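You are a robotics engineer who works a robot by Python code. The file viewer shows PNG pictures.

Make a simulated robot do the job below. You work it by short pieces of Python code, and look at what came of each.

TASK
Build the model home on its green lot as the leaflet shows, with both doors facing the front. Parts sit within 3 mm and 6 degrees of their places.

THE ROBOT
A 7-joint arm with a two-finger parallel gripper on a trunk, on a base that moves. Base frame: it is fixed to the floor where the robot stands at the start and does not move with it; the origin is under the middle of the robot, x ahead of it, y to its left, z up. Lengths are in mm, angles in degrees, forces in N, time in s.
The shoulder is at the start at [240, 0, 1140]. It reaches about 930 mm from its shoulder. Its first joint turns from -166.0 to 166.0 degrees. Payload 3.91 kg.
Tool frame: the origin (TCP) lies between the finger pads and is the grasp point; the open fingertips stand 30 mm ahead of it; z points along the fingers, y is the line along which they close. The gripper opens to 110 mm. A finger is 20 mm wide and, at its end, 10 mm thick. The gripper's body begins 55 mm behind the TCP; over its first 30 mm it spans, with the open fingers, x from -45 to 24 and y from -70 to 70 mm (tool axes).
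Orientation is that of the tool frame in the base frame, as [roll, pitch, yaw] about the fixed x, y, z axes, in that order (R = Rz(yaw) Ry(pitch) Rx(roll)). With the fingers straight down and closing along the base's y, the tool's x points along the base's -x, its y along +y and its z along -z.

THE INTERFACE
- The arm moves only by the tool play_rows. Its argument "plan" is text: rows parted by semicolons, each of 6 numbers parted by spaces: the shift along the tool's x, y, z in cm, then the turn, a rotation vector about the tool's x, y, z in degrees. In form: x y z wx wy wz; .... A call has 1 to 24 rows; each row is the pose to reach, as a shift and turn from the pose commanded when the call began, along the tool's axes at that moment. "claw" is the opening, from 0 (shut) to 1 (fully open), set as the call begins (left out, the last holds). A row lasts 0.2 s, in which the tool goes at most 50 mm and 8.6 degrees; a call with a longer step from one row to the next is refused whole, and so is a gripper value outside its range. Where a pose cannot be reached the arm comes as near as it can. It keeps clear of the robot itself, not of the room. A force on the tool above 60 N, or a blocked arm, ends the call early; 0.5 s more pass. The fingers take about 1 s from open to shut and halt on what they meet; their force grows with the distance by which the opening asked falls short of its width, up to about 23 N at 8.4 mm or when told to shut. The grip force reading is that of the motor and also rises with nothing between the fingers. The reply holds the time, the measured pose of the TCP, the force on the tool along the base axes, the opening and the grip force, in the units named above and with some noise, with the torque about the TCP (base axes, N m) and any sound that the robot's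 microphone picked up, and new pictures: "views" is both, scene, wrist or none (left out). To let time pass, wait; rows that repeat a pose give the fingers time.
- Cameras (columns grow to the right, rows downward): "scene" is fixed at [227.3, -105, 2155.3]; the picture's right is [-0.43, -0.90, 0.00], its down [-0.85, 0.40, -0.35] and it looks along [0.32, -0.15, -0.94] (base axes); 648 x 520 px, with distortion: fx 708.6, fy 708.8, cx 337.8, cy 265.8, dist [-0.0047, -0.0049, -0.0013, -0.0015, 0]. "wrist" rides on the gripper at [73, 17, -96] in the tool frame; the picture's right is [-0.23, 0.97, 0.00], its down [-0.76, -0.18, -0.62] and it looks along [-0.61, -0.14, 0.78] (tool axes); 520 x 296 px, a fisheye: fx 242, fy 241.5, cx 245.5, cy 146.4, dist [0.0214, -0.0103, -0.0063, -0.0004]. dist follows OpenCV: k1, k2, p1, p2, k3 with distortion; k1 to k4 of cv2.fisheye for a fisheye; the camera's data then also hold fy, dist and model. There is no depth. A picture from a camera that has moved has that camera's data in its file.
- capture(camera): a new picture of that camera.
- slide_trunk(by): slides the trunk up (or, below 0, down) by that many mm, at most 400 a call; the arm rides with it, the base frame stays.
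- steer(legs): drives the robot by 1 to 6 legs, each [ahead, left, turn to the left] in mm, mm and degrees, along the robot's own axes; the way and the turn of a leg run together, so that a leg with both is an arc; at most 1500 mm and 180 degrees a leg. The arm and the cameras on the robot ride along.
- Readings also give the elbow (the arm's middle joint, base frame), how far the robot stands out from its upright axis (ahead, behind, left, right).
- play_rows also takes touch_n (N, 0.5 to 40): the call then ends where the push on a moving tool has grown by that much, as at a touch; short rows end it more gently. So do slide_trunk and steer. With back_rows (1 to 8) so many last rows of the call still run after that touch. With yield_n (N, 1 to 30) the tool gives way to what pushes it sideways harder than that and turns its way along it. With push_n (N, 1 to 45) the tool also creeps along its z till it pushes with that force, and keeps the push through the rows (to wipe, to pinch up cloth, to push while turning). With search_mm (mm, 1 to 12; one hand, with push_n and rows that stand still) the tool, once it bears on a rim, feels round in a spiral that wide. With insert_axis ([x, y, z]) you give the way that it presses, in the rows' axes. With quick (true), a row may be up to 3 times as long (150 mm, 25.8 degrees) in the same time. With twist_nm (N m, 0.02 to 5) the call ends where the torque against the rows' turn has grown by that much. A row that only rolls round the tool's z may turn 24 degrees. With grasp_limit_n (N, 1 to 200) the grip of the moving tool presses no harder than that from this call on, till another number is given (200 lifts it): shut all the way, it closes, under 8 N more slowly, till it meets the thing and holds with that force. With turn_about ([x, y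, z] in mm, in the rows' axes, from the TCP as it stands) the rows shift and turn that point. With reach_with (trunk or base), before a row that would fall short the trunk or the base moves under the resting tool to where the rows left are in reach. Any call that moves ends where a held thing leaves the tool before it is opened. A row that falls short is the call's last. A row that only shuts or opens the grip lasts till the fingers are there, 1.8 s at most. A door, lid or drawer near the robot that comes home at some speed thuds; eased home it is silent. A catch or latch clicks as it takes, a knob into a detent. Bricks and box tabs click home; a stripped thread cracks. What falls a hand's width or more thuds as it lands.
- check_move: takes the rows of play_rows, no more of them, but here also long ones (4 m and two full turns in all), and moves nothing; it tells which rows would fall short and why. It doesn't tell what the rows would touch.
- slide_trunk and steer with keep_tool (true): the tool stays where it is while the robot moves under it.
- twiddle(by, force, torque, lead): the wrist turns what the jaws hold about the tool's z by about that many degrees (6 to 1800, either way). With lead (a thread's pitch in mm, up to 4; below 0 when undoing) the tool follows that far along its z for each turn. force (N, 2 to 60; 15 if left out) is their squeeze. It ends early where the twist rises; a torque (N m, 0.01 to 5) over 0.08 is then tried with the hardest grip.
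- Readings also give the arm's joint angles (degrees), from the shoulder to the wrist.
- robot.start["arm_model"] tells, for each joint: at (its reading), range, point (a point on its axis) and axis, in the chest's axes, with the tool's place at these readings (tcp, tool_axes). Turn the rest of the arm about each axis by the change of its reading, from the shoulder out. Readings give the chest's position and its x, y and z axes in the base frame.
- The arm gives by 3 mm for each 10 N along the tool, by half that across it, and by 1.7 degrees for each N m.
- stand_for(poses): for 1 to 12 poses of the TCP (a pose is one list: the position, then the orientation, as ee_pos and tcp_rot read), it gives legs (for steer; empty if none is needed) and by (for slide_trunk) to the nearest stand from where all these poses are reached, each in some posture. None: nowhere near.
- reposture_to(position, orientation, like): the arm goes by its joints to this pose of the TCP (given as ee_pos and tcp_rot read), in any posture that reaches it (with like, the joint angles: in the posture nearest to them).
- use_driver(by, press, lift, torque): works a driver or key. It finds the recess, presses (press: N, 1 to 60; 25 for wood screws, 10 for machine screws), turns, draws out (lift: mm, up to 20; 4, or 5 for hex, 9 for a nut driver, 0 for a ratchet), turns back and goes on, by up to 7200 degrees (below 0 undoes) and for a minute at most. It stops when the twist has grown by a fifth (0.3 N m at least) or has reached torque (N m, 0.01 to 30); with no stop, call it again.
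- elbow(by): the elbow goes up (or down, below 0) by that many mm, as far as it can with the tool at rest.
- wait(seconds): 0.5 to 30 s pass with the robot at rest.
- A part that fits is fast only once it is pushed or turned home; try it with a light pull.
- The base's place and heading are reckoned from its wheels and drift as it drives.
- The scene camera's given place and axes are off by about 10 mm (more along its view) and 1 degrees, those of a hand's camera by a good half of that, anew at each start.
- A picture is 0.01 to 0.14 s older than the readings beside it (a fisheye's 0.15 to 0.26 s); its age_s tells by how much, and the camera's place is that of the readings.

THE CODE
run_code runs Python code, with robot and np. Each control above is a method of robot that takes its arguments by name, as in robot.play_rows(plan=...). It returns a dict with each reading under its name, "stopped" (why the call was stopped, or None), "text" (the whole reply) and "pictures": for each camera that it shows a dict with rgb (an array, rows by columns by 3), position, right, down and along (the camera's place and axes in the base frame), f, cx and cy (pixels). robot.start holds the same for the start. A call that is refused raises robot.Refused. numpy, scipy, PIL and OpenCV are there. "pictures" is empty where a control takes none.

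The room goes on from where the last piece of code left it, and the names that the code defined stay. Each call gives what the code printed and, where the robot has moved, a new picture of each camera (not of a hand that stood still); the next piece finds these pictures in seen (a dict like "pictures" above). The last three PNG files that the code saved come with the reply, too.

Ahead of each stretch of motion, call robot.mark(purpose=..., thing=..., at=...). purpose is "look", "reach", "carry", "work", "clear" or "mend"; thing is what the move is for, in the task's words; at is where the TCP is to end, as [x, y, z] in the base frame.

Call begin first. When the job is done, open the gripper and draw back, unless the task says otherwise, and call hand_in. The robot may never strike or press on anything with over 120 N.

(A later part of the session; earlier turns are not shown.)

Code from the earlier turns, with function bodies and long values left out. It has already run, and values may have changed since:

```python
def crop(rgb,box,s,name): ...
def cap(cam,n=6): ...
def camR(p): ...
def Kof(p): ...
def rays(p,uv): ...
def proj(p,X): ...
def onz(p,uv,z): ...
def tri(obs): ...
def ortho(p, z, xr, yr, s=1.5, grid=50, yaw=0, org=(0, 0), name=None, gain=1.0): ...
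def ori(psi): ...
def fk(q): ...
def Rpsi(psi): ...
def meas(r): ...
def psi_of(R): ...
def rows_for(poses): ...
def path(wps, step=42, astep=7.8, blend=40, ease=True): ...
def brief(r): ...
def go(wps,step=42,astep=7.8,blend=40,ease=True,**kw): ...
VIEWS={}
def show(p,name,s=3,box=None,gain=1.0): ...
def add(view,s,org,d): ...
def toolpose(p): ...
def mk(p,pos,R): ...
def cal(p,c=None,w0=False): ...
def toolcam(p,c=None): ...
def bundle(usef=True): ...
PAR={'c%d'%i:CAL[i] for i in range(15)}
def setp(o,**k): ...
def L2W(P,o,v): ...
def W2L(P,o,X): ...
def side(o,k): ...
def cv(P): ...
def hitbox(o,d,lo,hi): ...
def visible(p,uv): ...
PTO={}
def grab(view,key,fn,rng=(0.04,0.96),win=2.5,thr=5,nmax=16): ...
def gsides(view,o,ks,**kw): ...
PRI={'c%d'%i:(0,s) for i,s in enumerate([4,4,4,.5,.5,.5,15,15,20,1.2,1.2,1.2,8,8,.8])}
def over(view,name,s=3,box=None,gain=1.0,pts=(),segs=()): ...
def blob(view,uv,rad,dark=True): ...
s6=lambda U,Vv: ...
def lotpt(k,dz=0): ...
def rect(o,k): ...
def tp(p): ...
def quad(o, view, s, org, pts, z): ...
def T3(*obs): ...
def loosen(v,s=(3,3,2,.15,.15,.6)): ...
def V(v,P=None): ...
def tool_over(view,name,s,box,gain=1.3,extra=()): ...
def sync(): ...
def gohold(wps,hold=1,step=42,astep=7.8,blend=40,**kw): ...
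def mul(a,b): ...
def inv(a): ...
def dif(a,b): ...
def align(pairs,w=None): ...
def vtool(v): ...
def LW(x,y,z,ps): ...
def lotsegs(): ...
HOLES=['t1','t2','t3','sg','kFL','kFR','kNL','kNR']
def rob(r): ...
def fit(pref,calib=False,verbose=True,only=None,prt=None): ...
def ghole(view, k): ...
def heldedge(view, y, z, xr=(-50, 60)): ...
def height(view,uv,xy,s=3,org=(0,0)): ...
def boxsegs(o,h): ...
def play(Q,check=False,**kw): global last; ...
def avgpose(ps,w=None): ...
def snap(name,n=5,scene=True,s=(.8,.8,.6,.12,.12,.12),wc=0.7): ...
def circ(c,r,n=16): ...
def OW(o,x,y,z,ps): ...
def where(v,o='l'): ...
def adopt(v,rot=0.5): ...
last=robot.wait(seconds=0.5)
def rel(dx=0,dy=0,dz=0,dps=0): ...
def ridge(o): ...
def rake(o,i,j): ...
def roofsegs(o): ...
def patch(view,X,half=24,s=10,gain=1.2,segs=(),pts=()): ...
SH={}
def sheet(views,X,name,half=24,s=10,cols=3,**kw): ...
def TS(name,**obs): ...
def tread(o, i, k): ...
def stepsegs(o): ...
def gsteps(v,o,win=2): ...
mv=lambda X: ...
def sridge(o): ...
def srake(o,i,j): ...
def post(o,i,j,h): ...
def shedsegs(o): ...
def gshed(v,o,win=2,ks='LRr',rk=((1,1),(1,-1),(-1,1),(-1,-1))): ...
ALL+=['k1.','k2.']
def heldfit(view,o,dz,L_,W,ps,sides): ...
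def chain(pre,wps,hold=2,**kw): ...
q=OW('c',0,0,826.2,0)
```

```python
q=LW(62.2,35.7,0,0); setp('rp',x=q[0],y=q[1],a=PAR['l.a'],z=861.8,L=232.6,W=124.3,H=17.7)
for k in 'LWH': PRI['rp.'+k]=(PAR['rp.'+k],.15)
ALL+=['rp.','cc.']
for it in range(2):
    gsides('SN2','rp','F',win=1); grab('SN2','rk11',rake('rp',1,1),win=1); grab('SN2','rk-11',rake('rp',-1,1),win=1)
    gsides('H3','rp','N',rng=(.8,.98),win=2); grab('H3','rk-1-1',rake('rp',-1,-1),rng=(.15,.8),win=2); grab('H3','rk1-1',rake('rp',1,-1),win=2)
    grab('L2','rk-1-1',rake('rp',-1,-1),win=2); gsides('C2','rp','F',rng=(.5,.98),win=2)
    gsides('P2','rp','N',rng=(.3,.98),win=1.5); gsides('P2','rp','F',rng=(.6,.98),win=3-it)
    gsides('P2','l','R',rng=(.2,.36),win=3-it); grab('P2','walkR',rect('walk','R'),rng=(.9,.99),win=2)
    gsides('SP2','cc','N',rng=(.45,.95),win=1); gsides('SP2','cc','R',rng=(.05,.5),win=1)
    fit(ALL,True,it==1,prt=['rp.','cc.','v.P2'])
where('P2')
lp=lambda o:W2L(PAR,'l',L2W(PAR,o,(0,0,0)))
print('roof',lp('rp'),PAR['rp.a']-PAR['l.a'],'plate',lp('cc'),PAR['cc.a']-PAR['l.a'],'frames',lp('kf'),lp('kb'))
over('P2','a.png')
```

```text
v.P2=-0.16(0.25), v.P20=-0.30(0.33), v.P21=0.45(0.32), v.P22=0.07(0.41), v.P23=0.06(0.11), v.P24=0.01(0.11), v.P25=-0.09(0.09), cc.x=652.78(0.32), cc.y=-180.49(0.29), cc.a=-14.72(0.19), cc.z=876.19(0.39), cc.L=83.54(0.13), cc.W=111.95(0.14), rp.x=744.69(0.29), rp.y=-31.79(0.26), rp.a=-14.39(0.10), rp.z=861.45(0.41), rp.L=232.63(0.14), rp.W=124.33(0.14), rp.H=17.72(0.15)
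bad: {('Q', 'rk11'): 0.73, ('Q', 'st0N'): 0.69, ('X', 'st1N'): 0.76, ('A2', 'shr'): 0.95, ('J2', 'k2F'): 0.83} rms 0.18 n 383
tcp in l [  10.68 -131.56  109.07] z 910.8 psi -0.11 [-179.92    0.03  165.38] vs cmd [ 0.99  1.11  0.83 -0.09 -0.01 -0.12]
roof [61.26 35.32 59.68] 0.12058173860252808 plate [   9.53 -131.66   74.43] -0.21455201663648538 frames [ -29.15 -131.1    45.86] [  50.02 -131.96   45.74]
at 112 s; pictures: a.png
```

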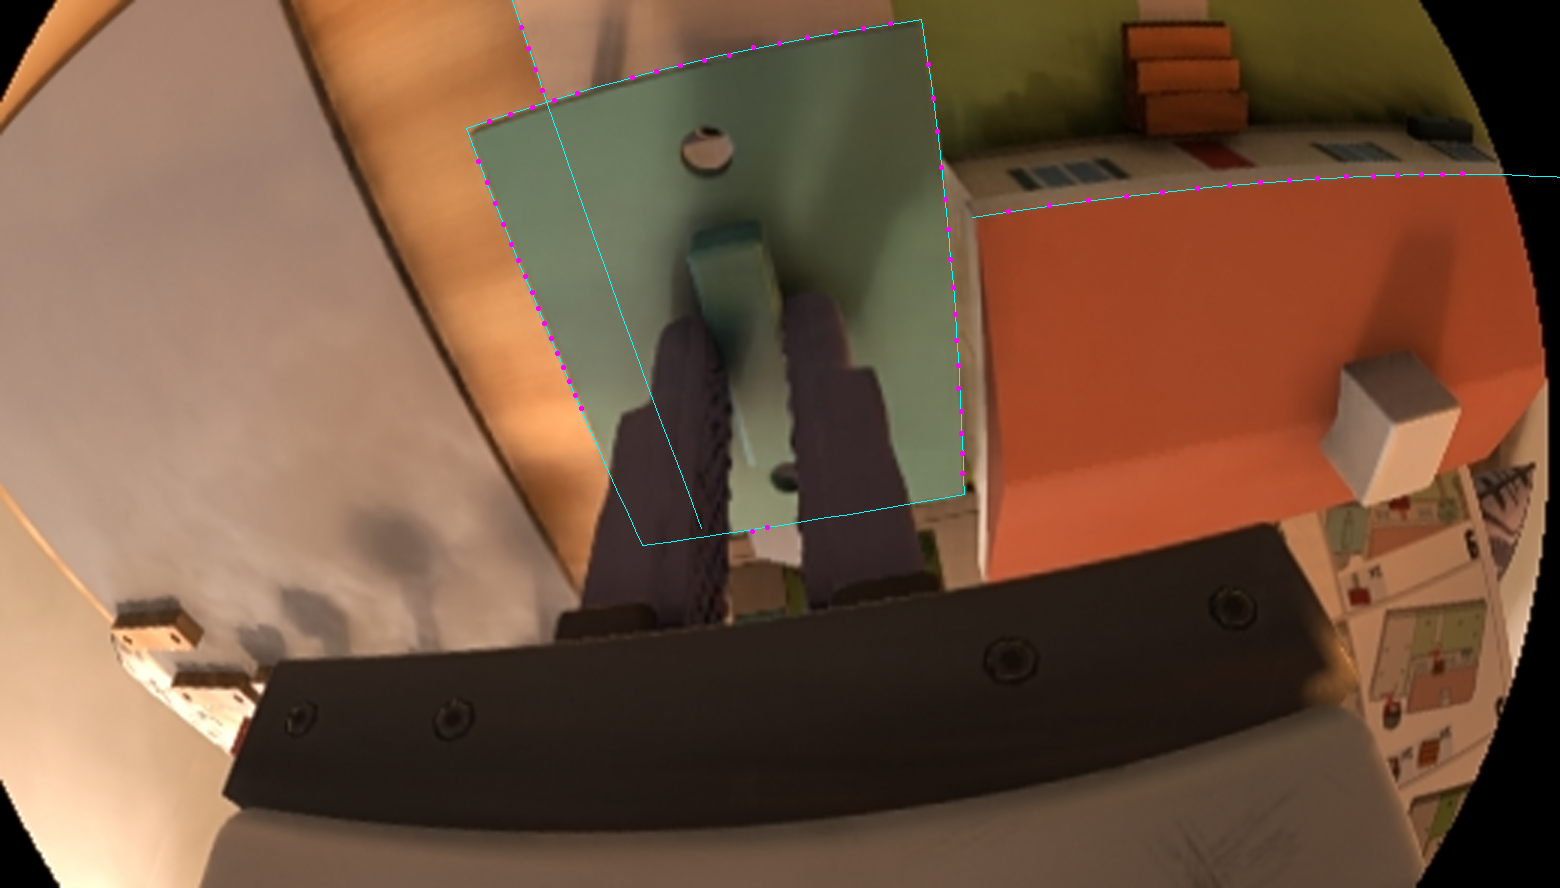

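```python
adopt('P2'); q=np.array(rel(.5,.15,0,-.1))
r=play([np.r_[q[:2],z,q[3]] for z in (906,901.5,898,895,892,889,886)],touch_n=4)
Q2=snap('Q2')
show(Q2,'a.png',gain=1.2)
sheet(['SP2','B','C','Q','X','A'],[819,-470,850],'b.png',half=60,s=4)
```

```text
t 114.2 pos [654.4, -181.6, 890.1] psi -14.6 rot [-179.9, 0.0, 165.4] F [-0.2, -0.4, 0.1] T [0.01, 0.0, -0.02] w 12.9 gf 22.8 stop stopped in row 7: the force on the tool changed by as much as was asked; the commanded pose now lies on the row's line, as far along as the tool got
   cmd [ 654.43 -180.67  890.07] q [-85.5, 79.2, 91.2, 120.6, -80.2, -94.3, -33.2] elbow [387.2, 61.5, 1071.3] chest [151.8, -242.5, 1140.4]
   >> joints allow a turn about the tool's z of: [200.0, -140.0]
   >> stopped in row 7: the force on the tool changed by as much as was asked; the commanded pose now lies on the row's line, as far along as the tool got
Q2 meas-cmd [-0.03 -0.93  0.03 -0.1   0.03  0.06] pic-cmd [ 1.07 -1.59 -0.04 -0.22  0.    0.17]
at 114 s; pictures: scene, wrist, a.png, b.png
```

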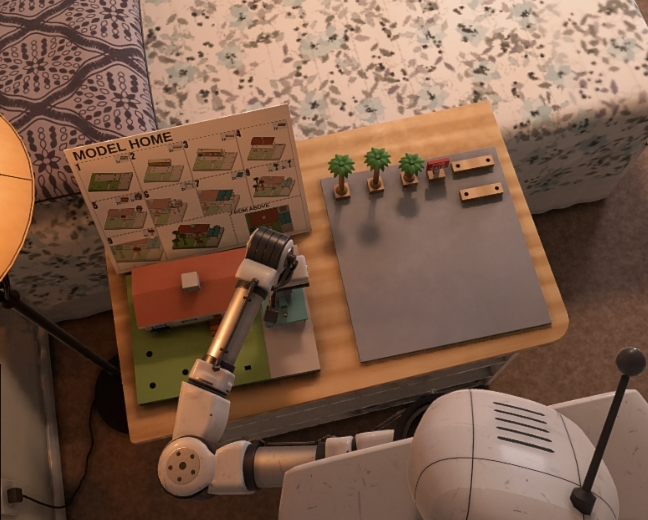

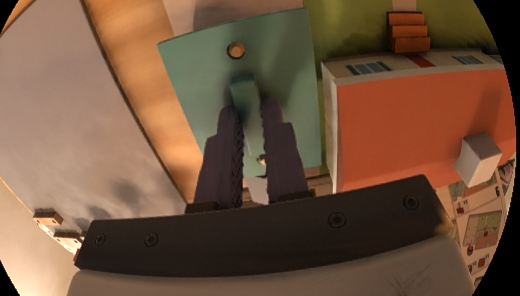

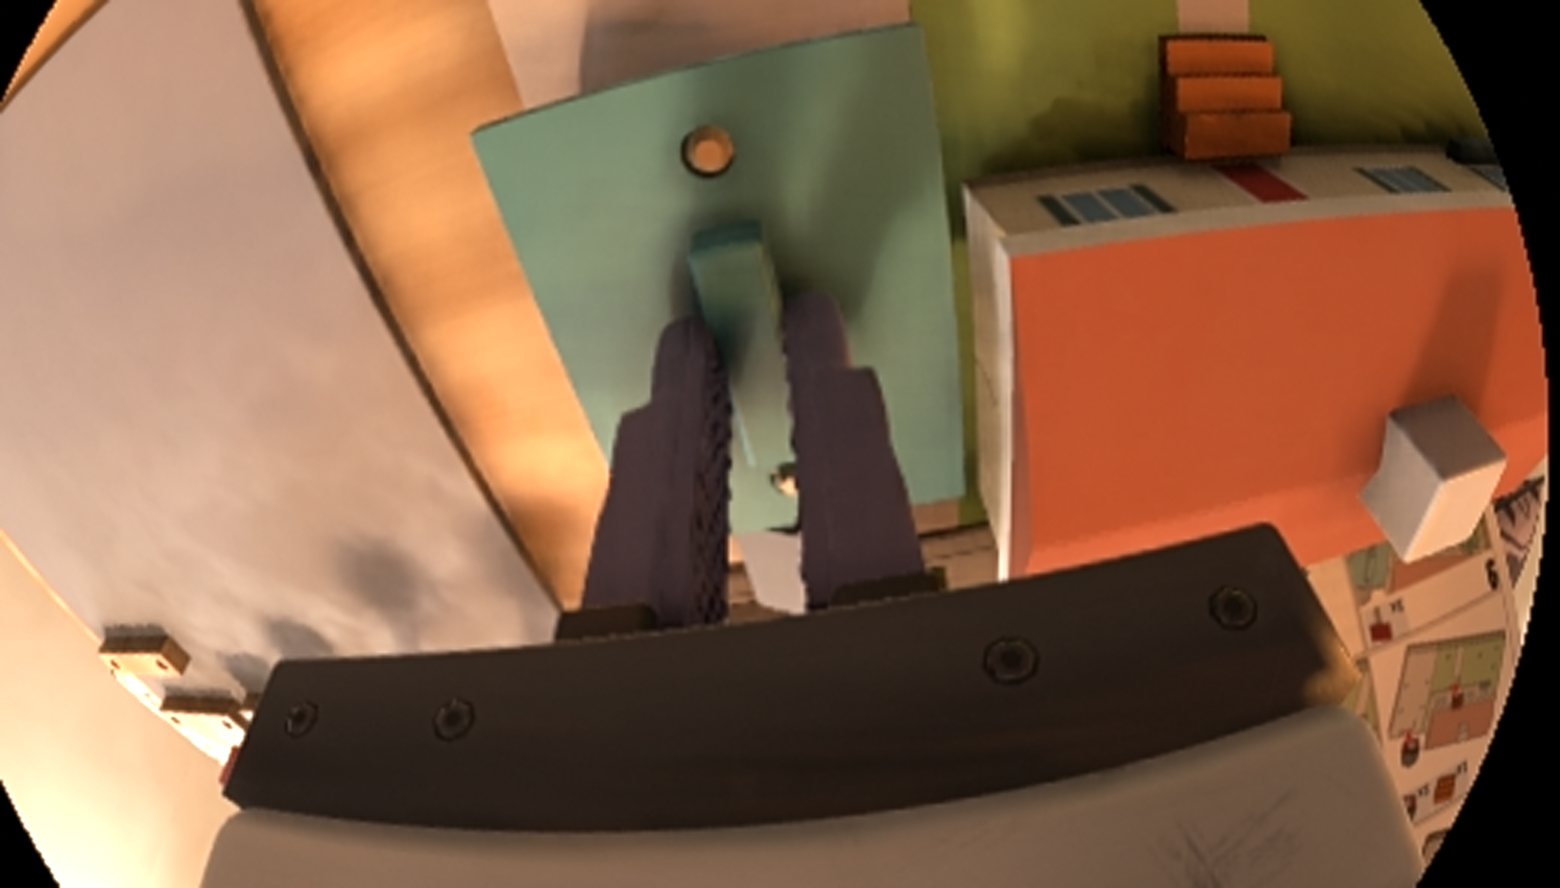

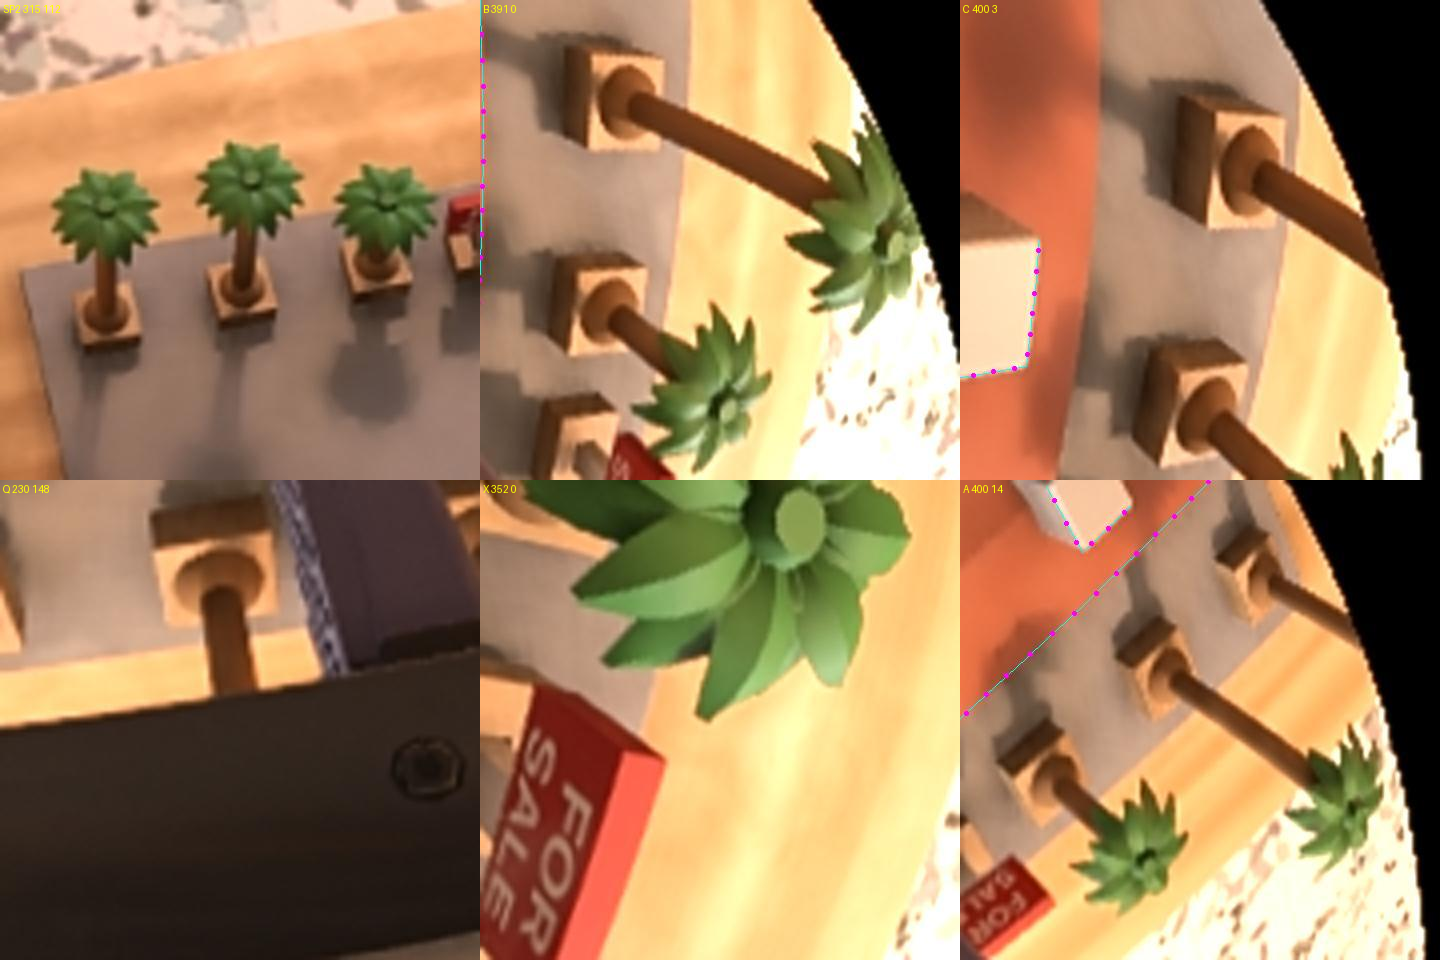

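```python
PAL={}
for nm,ob in dict(top2=dict(SP2=(251,178),B=(899,241),A=(1357,802)),top3=dict(SP2=(386,203),B=(730,412),X=(801,522),A=(1150,870)),base1=dict(SP2=(106,314),A=(1258,574)),base2=dict(SP2=(241,290),B=(628,101),C=(1250,171),Q=(219,582),A=(1167,672)),base3=dict(SP2=(377,263),B=(609,307),C=(1207,413),A=(1052,779))).items():
    X,e=TS('b.png',**ob); PAL[nm]=X; print(nm,X,np.abs(e).max(),W2L(PAR,'l',X))
for a,b in [((1125,83),(1312,175)),((1148,137),(1310,238)),((1227,180),(1403,310))]:
    X,e=T3(('X',a),('Y',b)); print('leaf',X,np.abs(e).max(),np.linalg.norm((X-PAL['top3'])[:2]))
s_,o_=SH[('b.png','SP2')]
print('palm1 top',height('SP2',(106,206),PAL['base1'],s_,o_))
for nm,ob in dict(sNL=(('X',(1172,203)),('Y',(1313,318)),('C',(1418,471)),('D',(1508,427))),sFL=(('X',(1195,212)),('Y',(1345,329)),('C',(1433,476))),sNR=(('X',(1095,408)),('C',(1385,555)),('D',(1465,527))),sNLb=(('X',(1098,154)),('Y',(1206,233)),('C',(1387,430)),('D',(1468,386)))).items():
    X,e=T3(*ob); PAL[nm]=X; print(nm,X,np.abs(e).max())
sheet(['SP2'],[819,-470,880],'a.png',half=56,s=12)
```

```text
top2 [ 816.32 -468.35  921.03] 2.5 [ 239.97 -369.37  119.26]
top3 [ 798.83 -542.78  872.17] 1.3 [ 241.69 -445.8    70.4 ]
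base1 [ 835.67 -396.99  798.25] 0.7 [ 240.83 -295.44   -3.51]
base2 [ 816.52 -469.7   802.79] 0.6 [ 240.5  -370.62    1.03]
base3 [ 800.08 -542.96  801.06] 0.6 [ 242.94 -445.67   -0.7 ]
leaf [ 773.73 -554.09  861.88] 0.4 27.5277395185003
leaf [ 782.55 -565.67  853.41] 0.1 28.0910818755959
leaf [ 793.38 -570.99  862.51] 0.8 28.738545932989766
palm1 top (np.float64(920.7), 1.1)
sNL [ 791.85 -581.87  845.86] 2.1
sFL [ 794.04 -580.93  851.82] 0.8
sNR [ 778.59 -625.05  848.61] 0.8
sNLb [ 787.46 -578.64  823.31] 1.2
at 114 s; pictures: a.png
```

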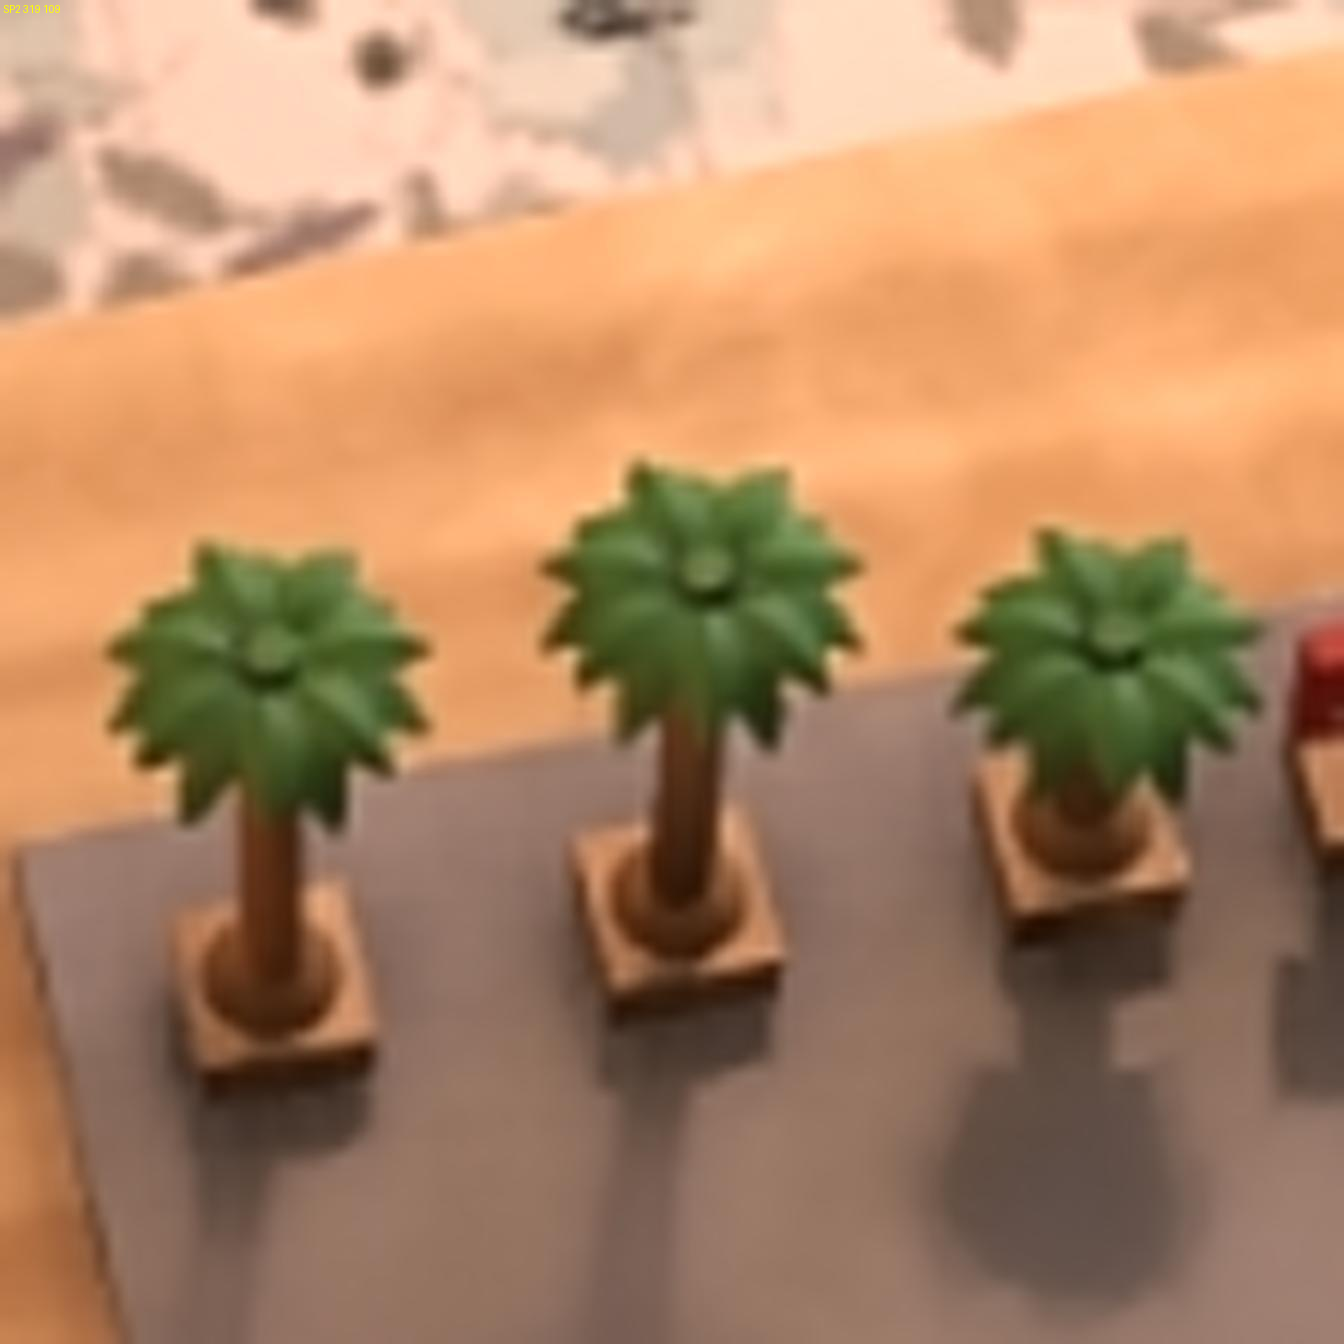

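```python
print('lamp foot',W2L(PAR,'l',onz(V('S'),(135,400),30)[0]))
robot.mark(purpose="clear",thing="carport roof",at=list(rel(dz=35)[:3]))
play([rel(dz=.4)],claw=26/110)
robot.mark(purpose="reach",thing="short palm",at=[799.4,-542.8,878])
gohold([rel(dz=42),LW(160,-440,930,-80),(799.4,-542.8,916,PAR['l.a']-90)],blend=[18,55],hold=2,claw=72/110)
R2=snap('R2')
over('R2','a.png',segs=circ((799.4,-542.8,872),4)+circ((799.4,-542.8,862),28)+circ((799.4,-542.8,801.5),12)); show(VIEWS['SR2'],'b.png',6,(115,235,335,415),1.4)
```

```text
lamp foot [  49.4   382.81 -771.76]
t 115.0 pos [654.4, -181.6, 890.1] psi -14.6 rot [-179.9, 0.0, 165.4] F [-0.4, -0.4, -0.5] T [0.0, 0.0, -0.01] w 26.0 gf 0.1 stop None
   cmd [ 654.43 -180.67  890.47] q [-85.5, 79.3, 91.2, 120.6, -80.2, -94.3, -33.2] elbow [387.2, 61.5, 1071.3] chest [151.9, -242.5, 1140.5]
   >> joints allow a turn about the tool's z of: [200.0, -140.0]
t 118.5 pos [799.9, -543.2, 915.8] psi -104.5 rot [179.8, 0.3, 75.5] F [-0.1, 0.2, -0.3] T [0.0, 0.01, 0.0] w 72.2 gf 0.1 stop None
   cmd [ 799.4 -542.8  916. ] q [-23.1, 85.1, 86.3, 73.9, -84.3, -92.0, 40.9] elbow [607.9, -235.7, 1109.6] chest [150.4, -242.3, 1139.2]
   >> mean force: [0.35, 0.14, 0.08]
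   >> joints allow a turn about the tool's z of: [130.0, -210.0]
R2 meas-cmd [ 0.5  -0.4  -0.2  -0.34 -0.12  0.01] pic-cmd [-0.37 -2.09 -0.48 -0.29 -0.03  0.16]
at 119 s; pictures: scene, wrist, a.png, b.png
```

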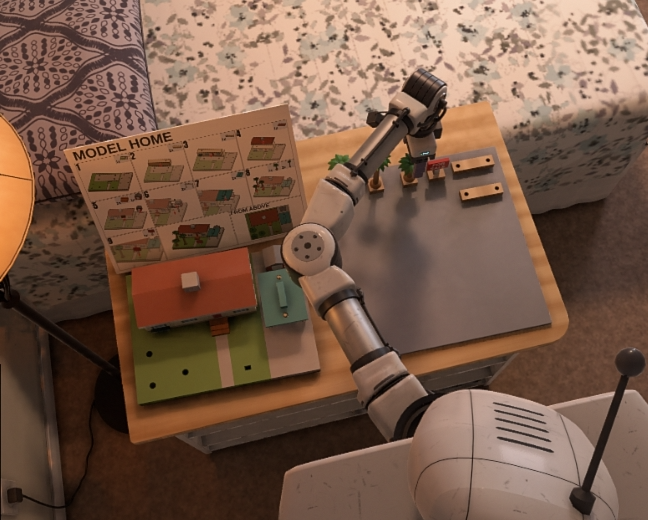

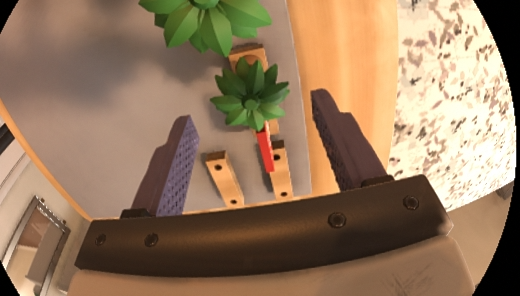

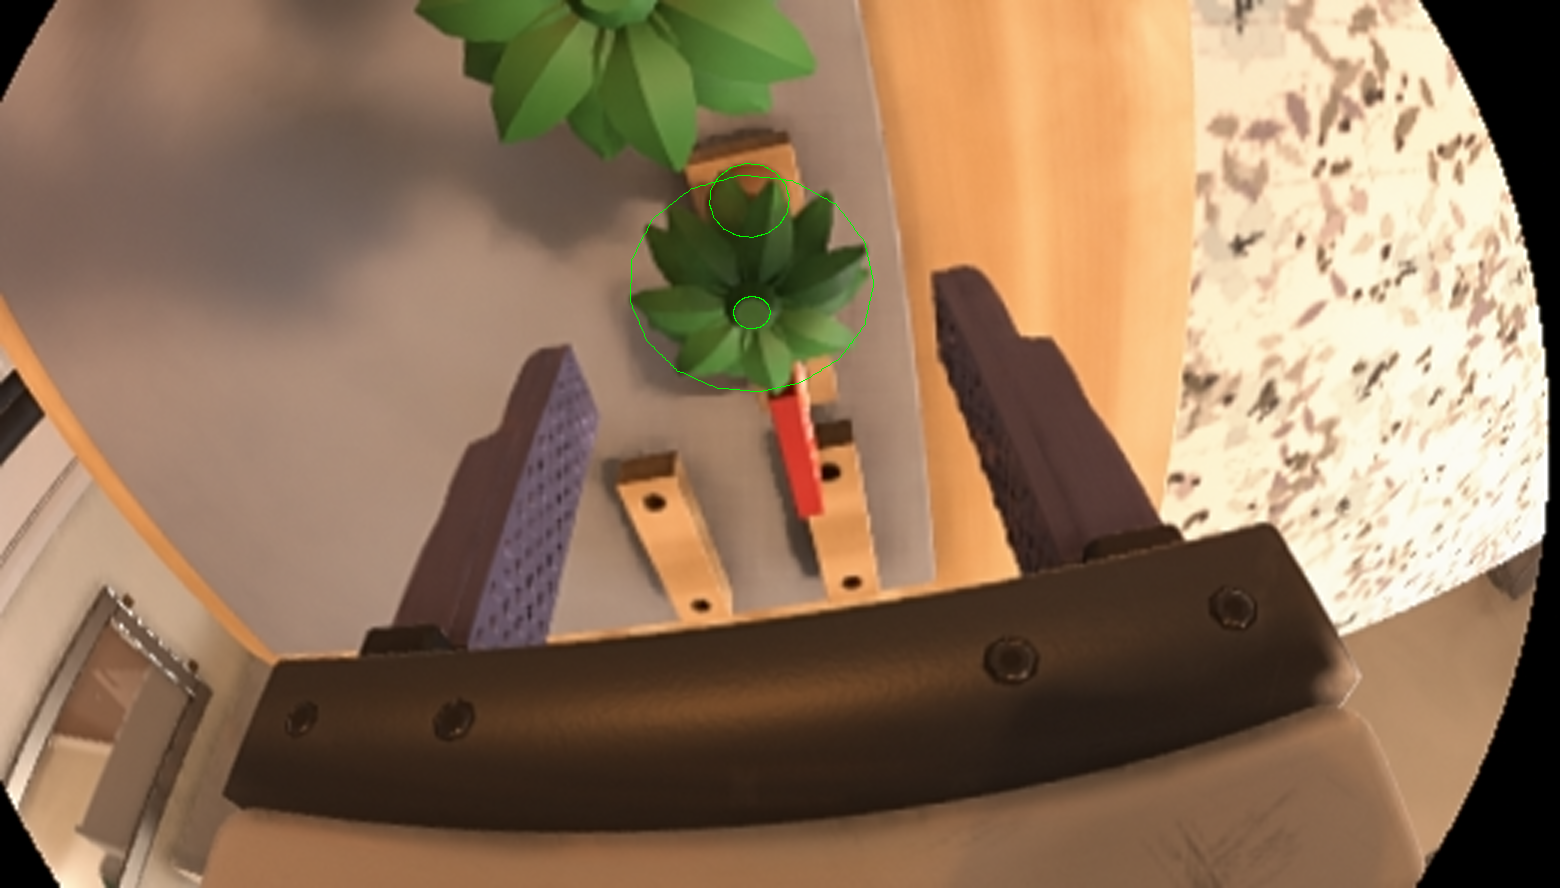

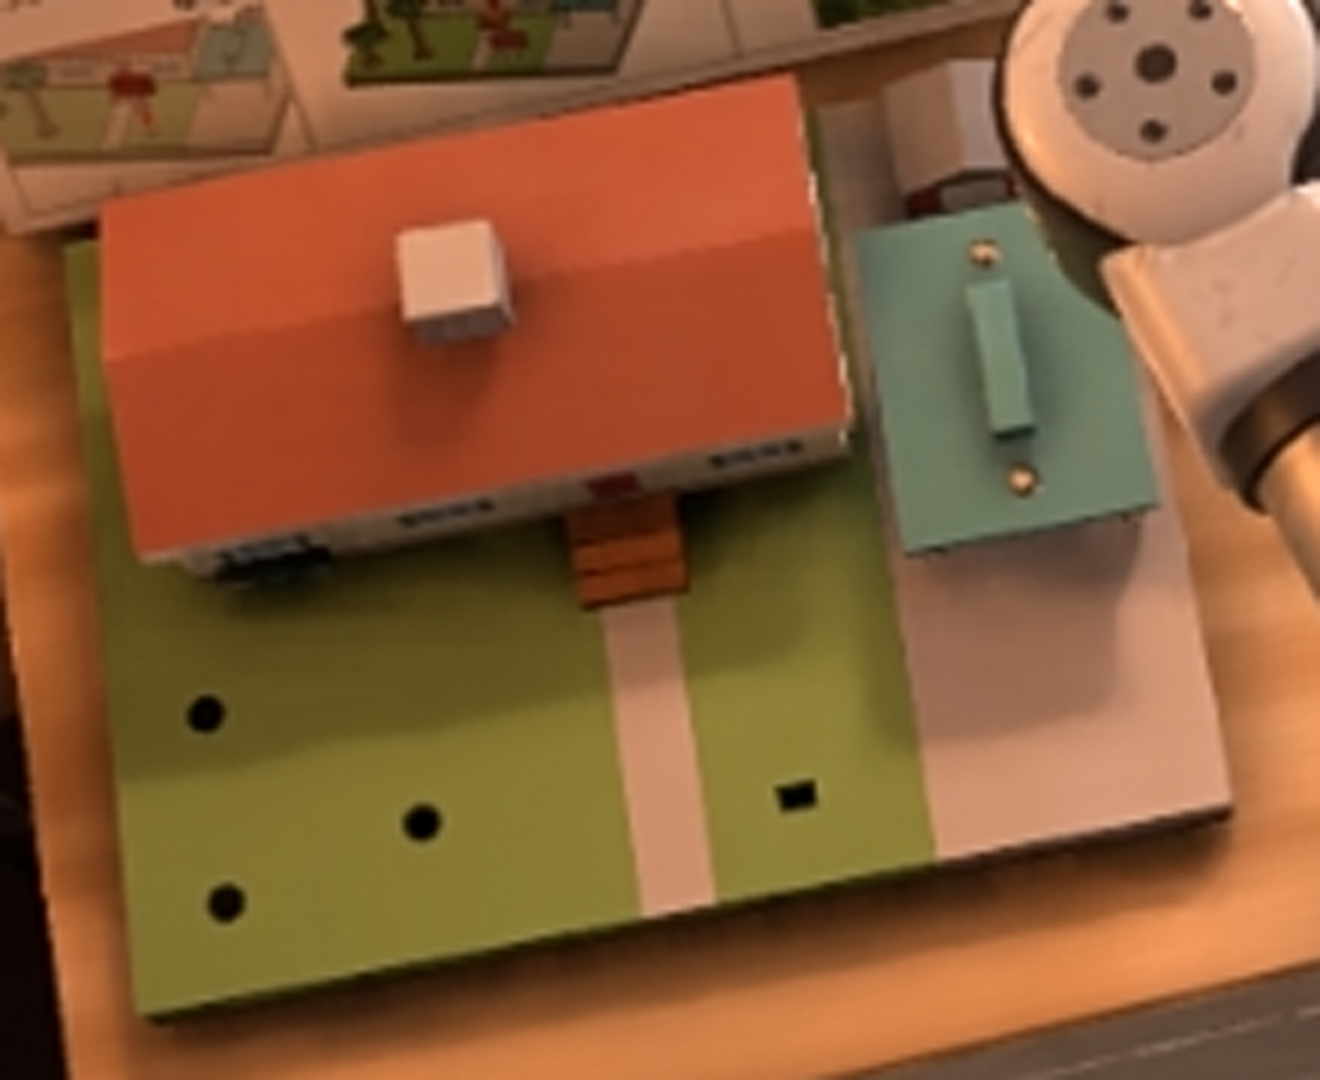

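```python
adopt('R2',rot=.7)
q=(799.4,-542.8,877,PAR['l.a']-90)
go([q],step=16,claw=64/110)
play([q],claw=0,grasp_limit_n=8)
S2=snap('S2')
over('S2','a.png',segs=circ((799.4,-542.8,872),4)+circ((799.4,-542.8,862),28)+circ((799.4,-542.8,801.5),12))
```

```text
t 119.6 pos [800.3, -542.2, 876.4] psi -104.4 rot [179.7, -0.3, 75.6] F [0.5, -0.1, -0.2] T [0.0, 0.02, 0.03] w 64.3 gf 0.1 stop None
   cmd [ 799.4 -542.8  877. ] q [-23.0, 82.6, 89.1, 73.3, -82.2, -88.8, 41.2] elbow [607.3, -239.5, 1092.7] chest [151.5, -243.1, 1139.5]
   >> joints allow a turn about the tool's z of: [130.0, -230.0]
t 120.8 pos [800.4, -542.1, 876.5] psi -104.4 rot [179.7, -0.3, 75.6] F [-0.2, 0.7, 0.6] T [0.01, -0.03, 0.01] w 54.8 gf 6.5 stop None
   cmd [ 799.4 -542.8  877. ] q [-23.0, 82.6, 89.1, 73.3, -82.2, -88.8, 41.2] elbow [607.3, -239.5, 1092.7] chest [151.4, -243.1, 1139.5]
   >> mean force: [-0.17, 0.17, 0.25]
   >> joints allow a turn about the tool's z of: [130.0, -230.0]
S2 meas-cmd [ 1.    0.7  -0.5   0.22 -0.37  0.11] pic-cmd [ 0.2  -0.09 -1.27  0.09 -0.26  0.23]
at 121 s; pictures: scene, wrist, a.png
```

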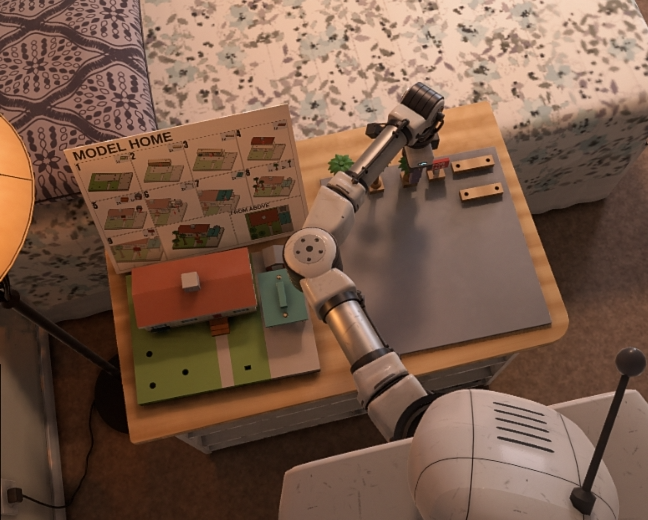

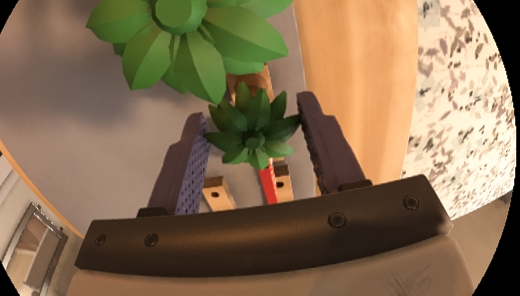

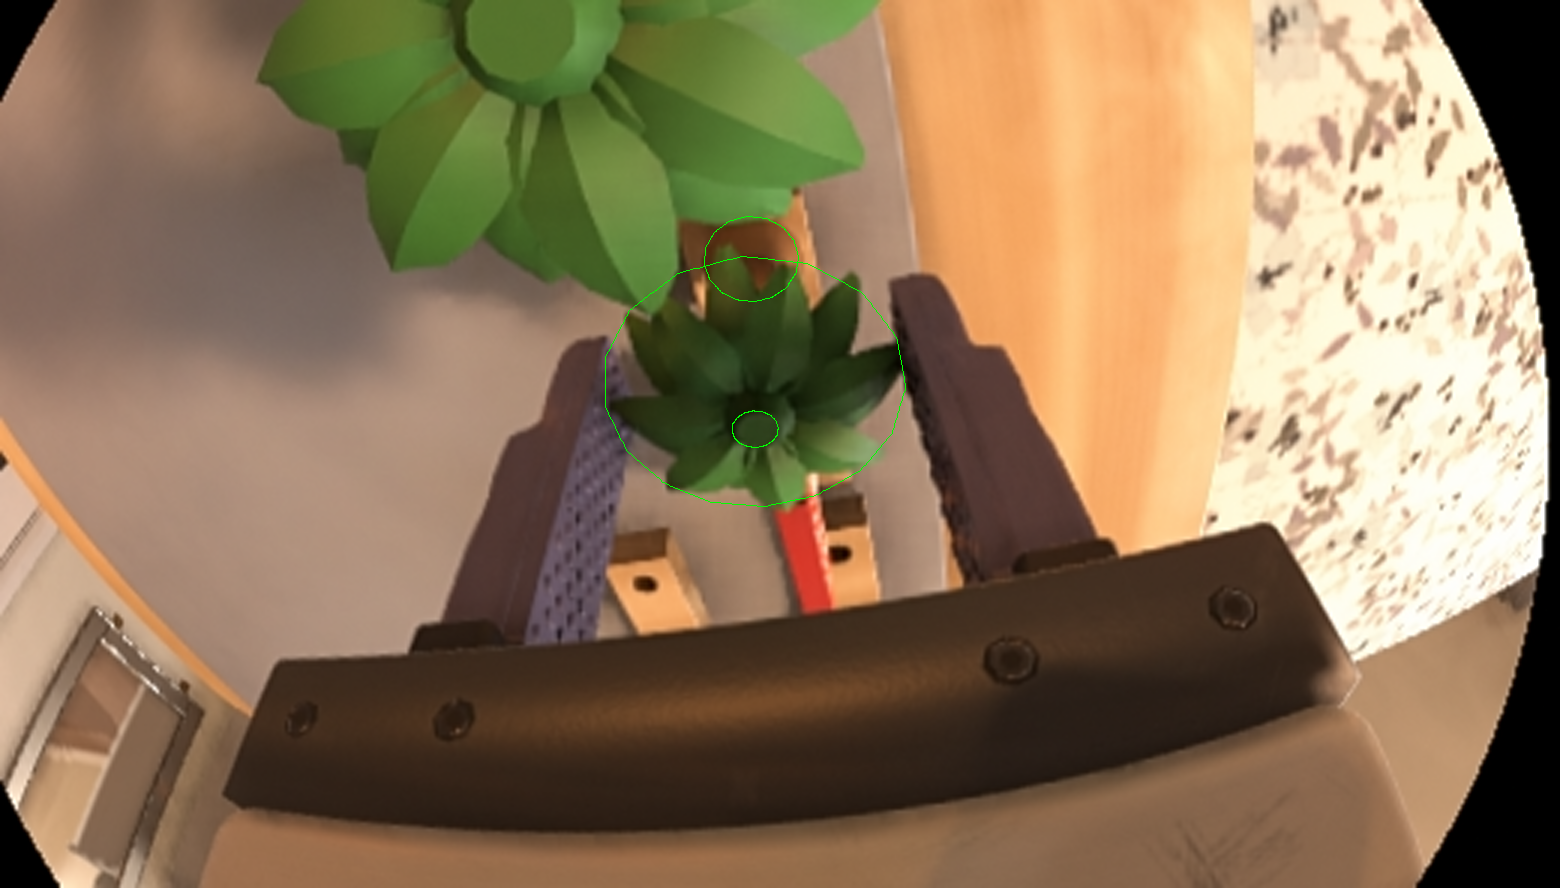

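```python
robot.mark(purpose="carry",thing="short palm",at=list(LW(-104,148,877,0)[:3]))
go([rel(dz=30)],step=10,grasp_limit_n=12)
T2=snap('T2')
def tcirc(c,r): return circ(c,r,24)
tool_over('T2','a.png',4,(130,20,390,220),1.3,extra=tcirc((0,0,4.5),4)+tcirc((0,0,75),12)); show(VIEWS['ST2'],'b.png',8,(350,80,480,210),1.2)
```

```text
t 122.3 pos [799.5, -542.2, 907.8] psi -104.4 rot [179.7, -0.3, 75.6] F [0.0, 0.3, -1.1] T [-0.01, 0.02, 0.04] w 54.9 gf 11.4 stop None
   cmd [ 799.4 -542.8  907. ] q [-23.1, 84.5, 86.9, 74.0, -83.4, -91.4, 40.8] elbow [605.0, -236.6, 1108.0] chest [151.4, -243.1, 1139.5]
   >> joints allow a turn about the tool's z of: [130.0, -210.0]
T2 meas-cmd [ 0.1   0.6   0.8   0.22 -0.37  0.11] pic-cmd [-0.11 -0.39  0.39  0.13 -0.42  0.16]
at 122 s; pictures: scene, wrist, a.png, b.png
```

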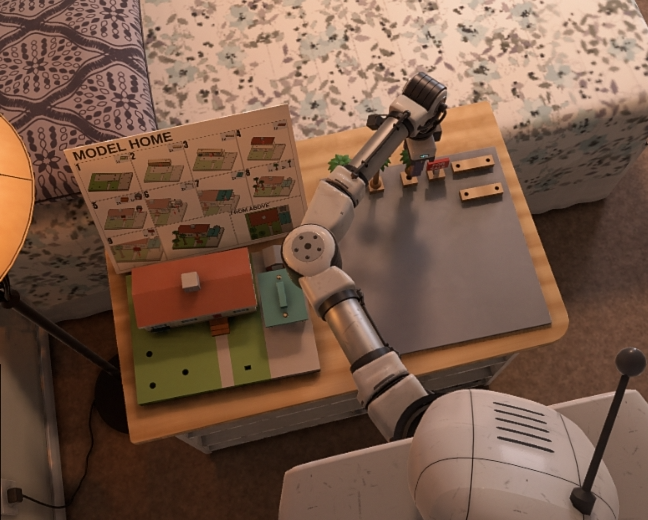

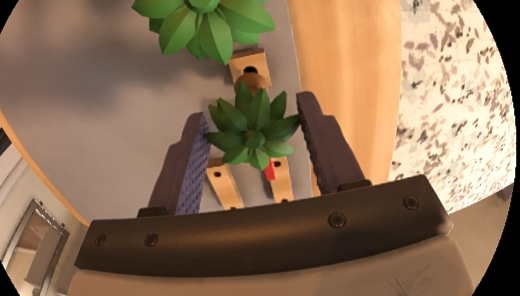

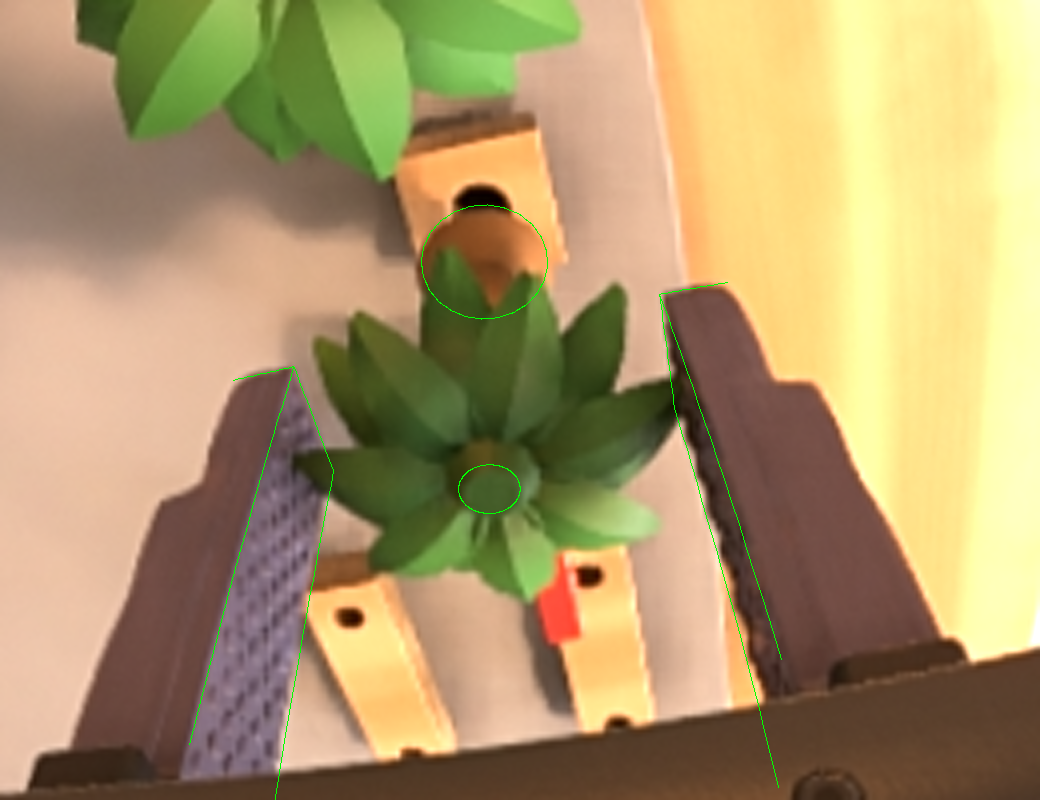

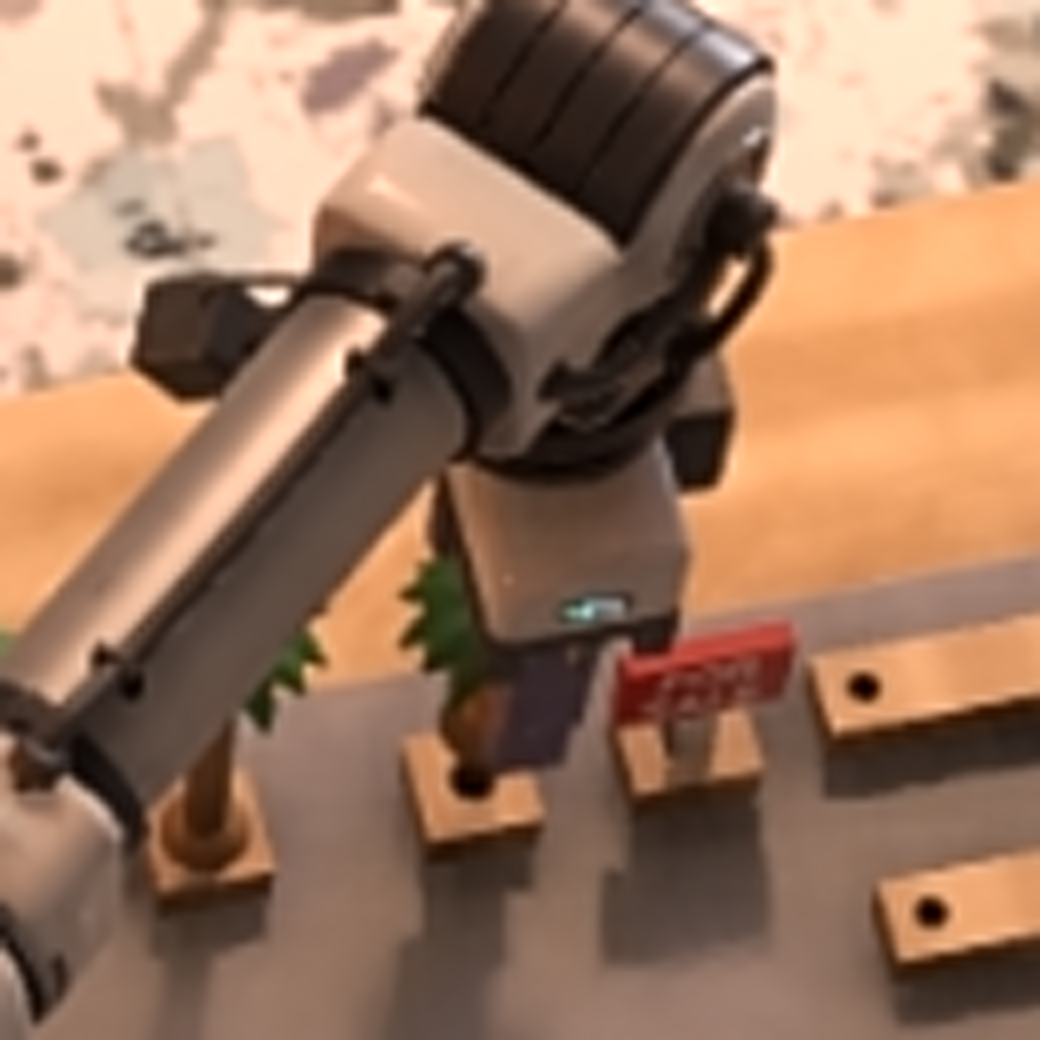

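```python
wp=[LW(150,-440,935,-90),LW(-60,-150,962,-90),LW(-102,110,925,-90),LW(-104,148,904,-90)]
Qp=path(wp,blend=[40,90,25]); txt=robot.check_move(plan=rows_for([(q[:3],Rpsi(q[3])) for q in list(Qp)+[np.array(LW(-104,148,875,-90))]]))['text']; print(len(Qp),txt)
assert 'every row' in txt
gohold(wp,blend=[40,90,25],hold=2)
U2=snap('U2')
over('U2','a.png',gain=1.3,segs=lotsegs(),pts=[lotpt(k)(PAR) for k in HOLES])
tool_over('U2','b.png',8,(200,45,310,165),1.8,extra=tcirc((0,0,4.5),4)+tcirc((0,0,75),12))
```

```text
20 every row is in reach
t 126.8 pos [612.0, 118.3, 905.2] psi -104.6 rot [179.9, -0.3, 75.4] F [0.0, 0.3, 0.8] T [-0.01, 0.0, 0.03] w 54.9 gf 10.4 stop None
   cmd [612.93 118.69 904.  ] q [-108.0, 82.2, 87.5, 97.1, -82.2, -93.3, 102.9] elbow [254.0, 91.4, 1091.8] chest [149.8, -242.6, 1140.2]
   >> mean force: [0.3, 0.25, 0.13]
   >> joints allow a turn about the tool's z of: [70.0, -280.0]
U2 meas-cmd [-0.93 -0.39  1.2   0.27 -0.17 -0.09] pic-cmd [-0.74  0.07  1.4   0.25 -0.18  0.08]
at 127 s; pictures: scene, wrist, a.png, b.png
```

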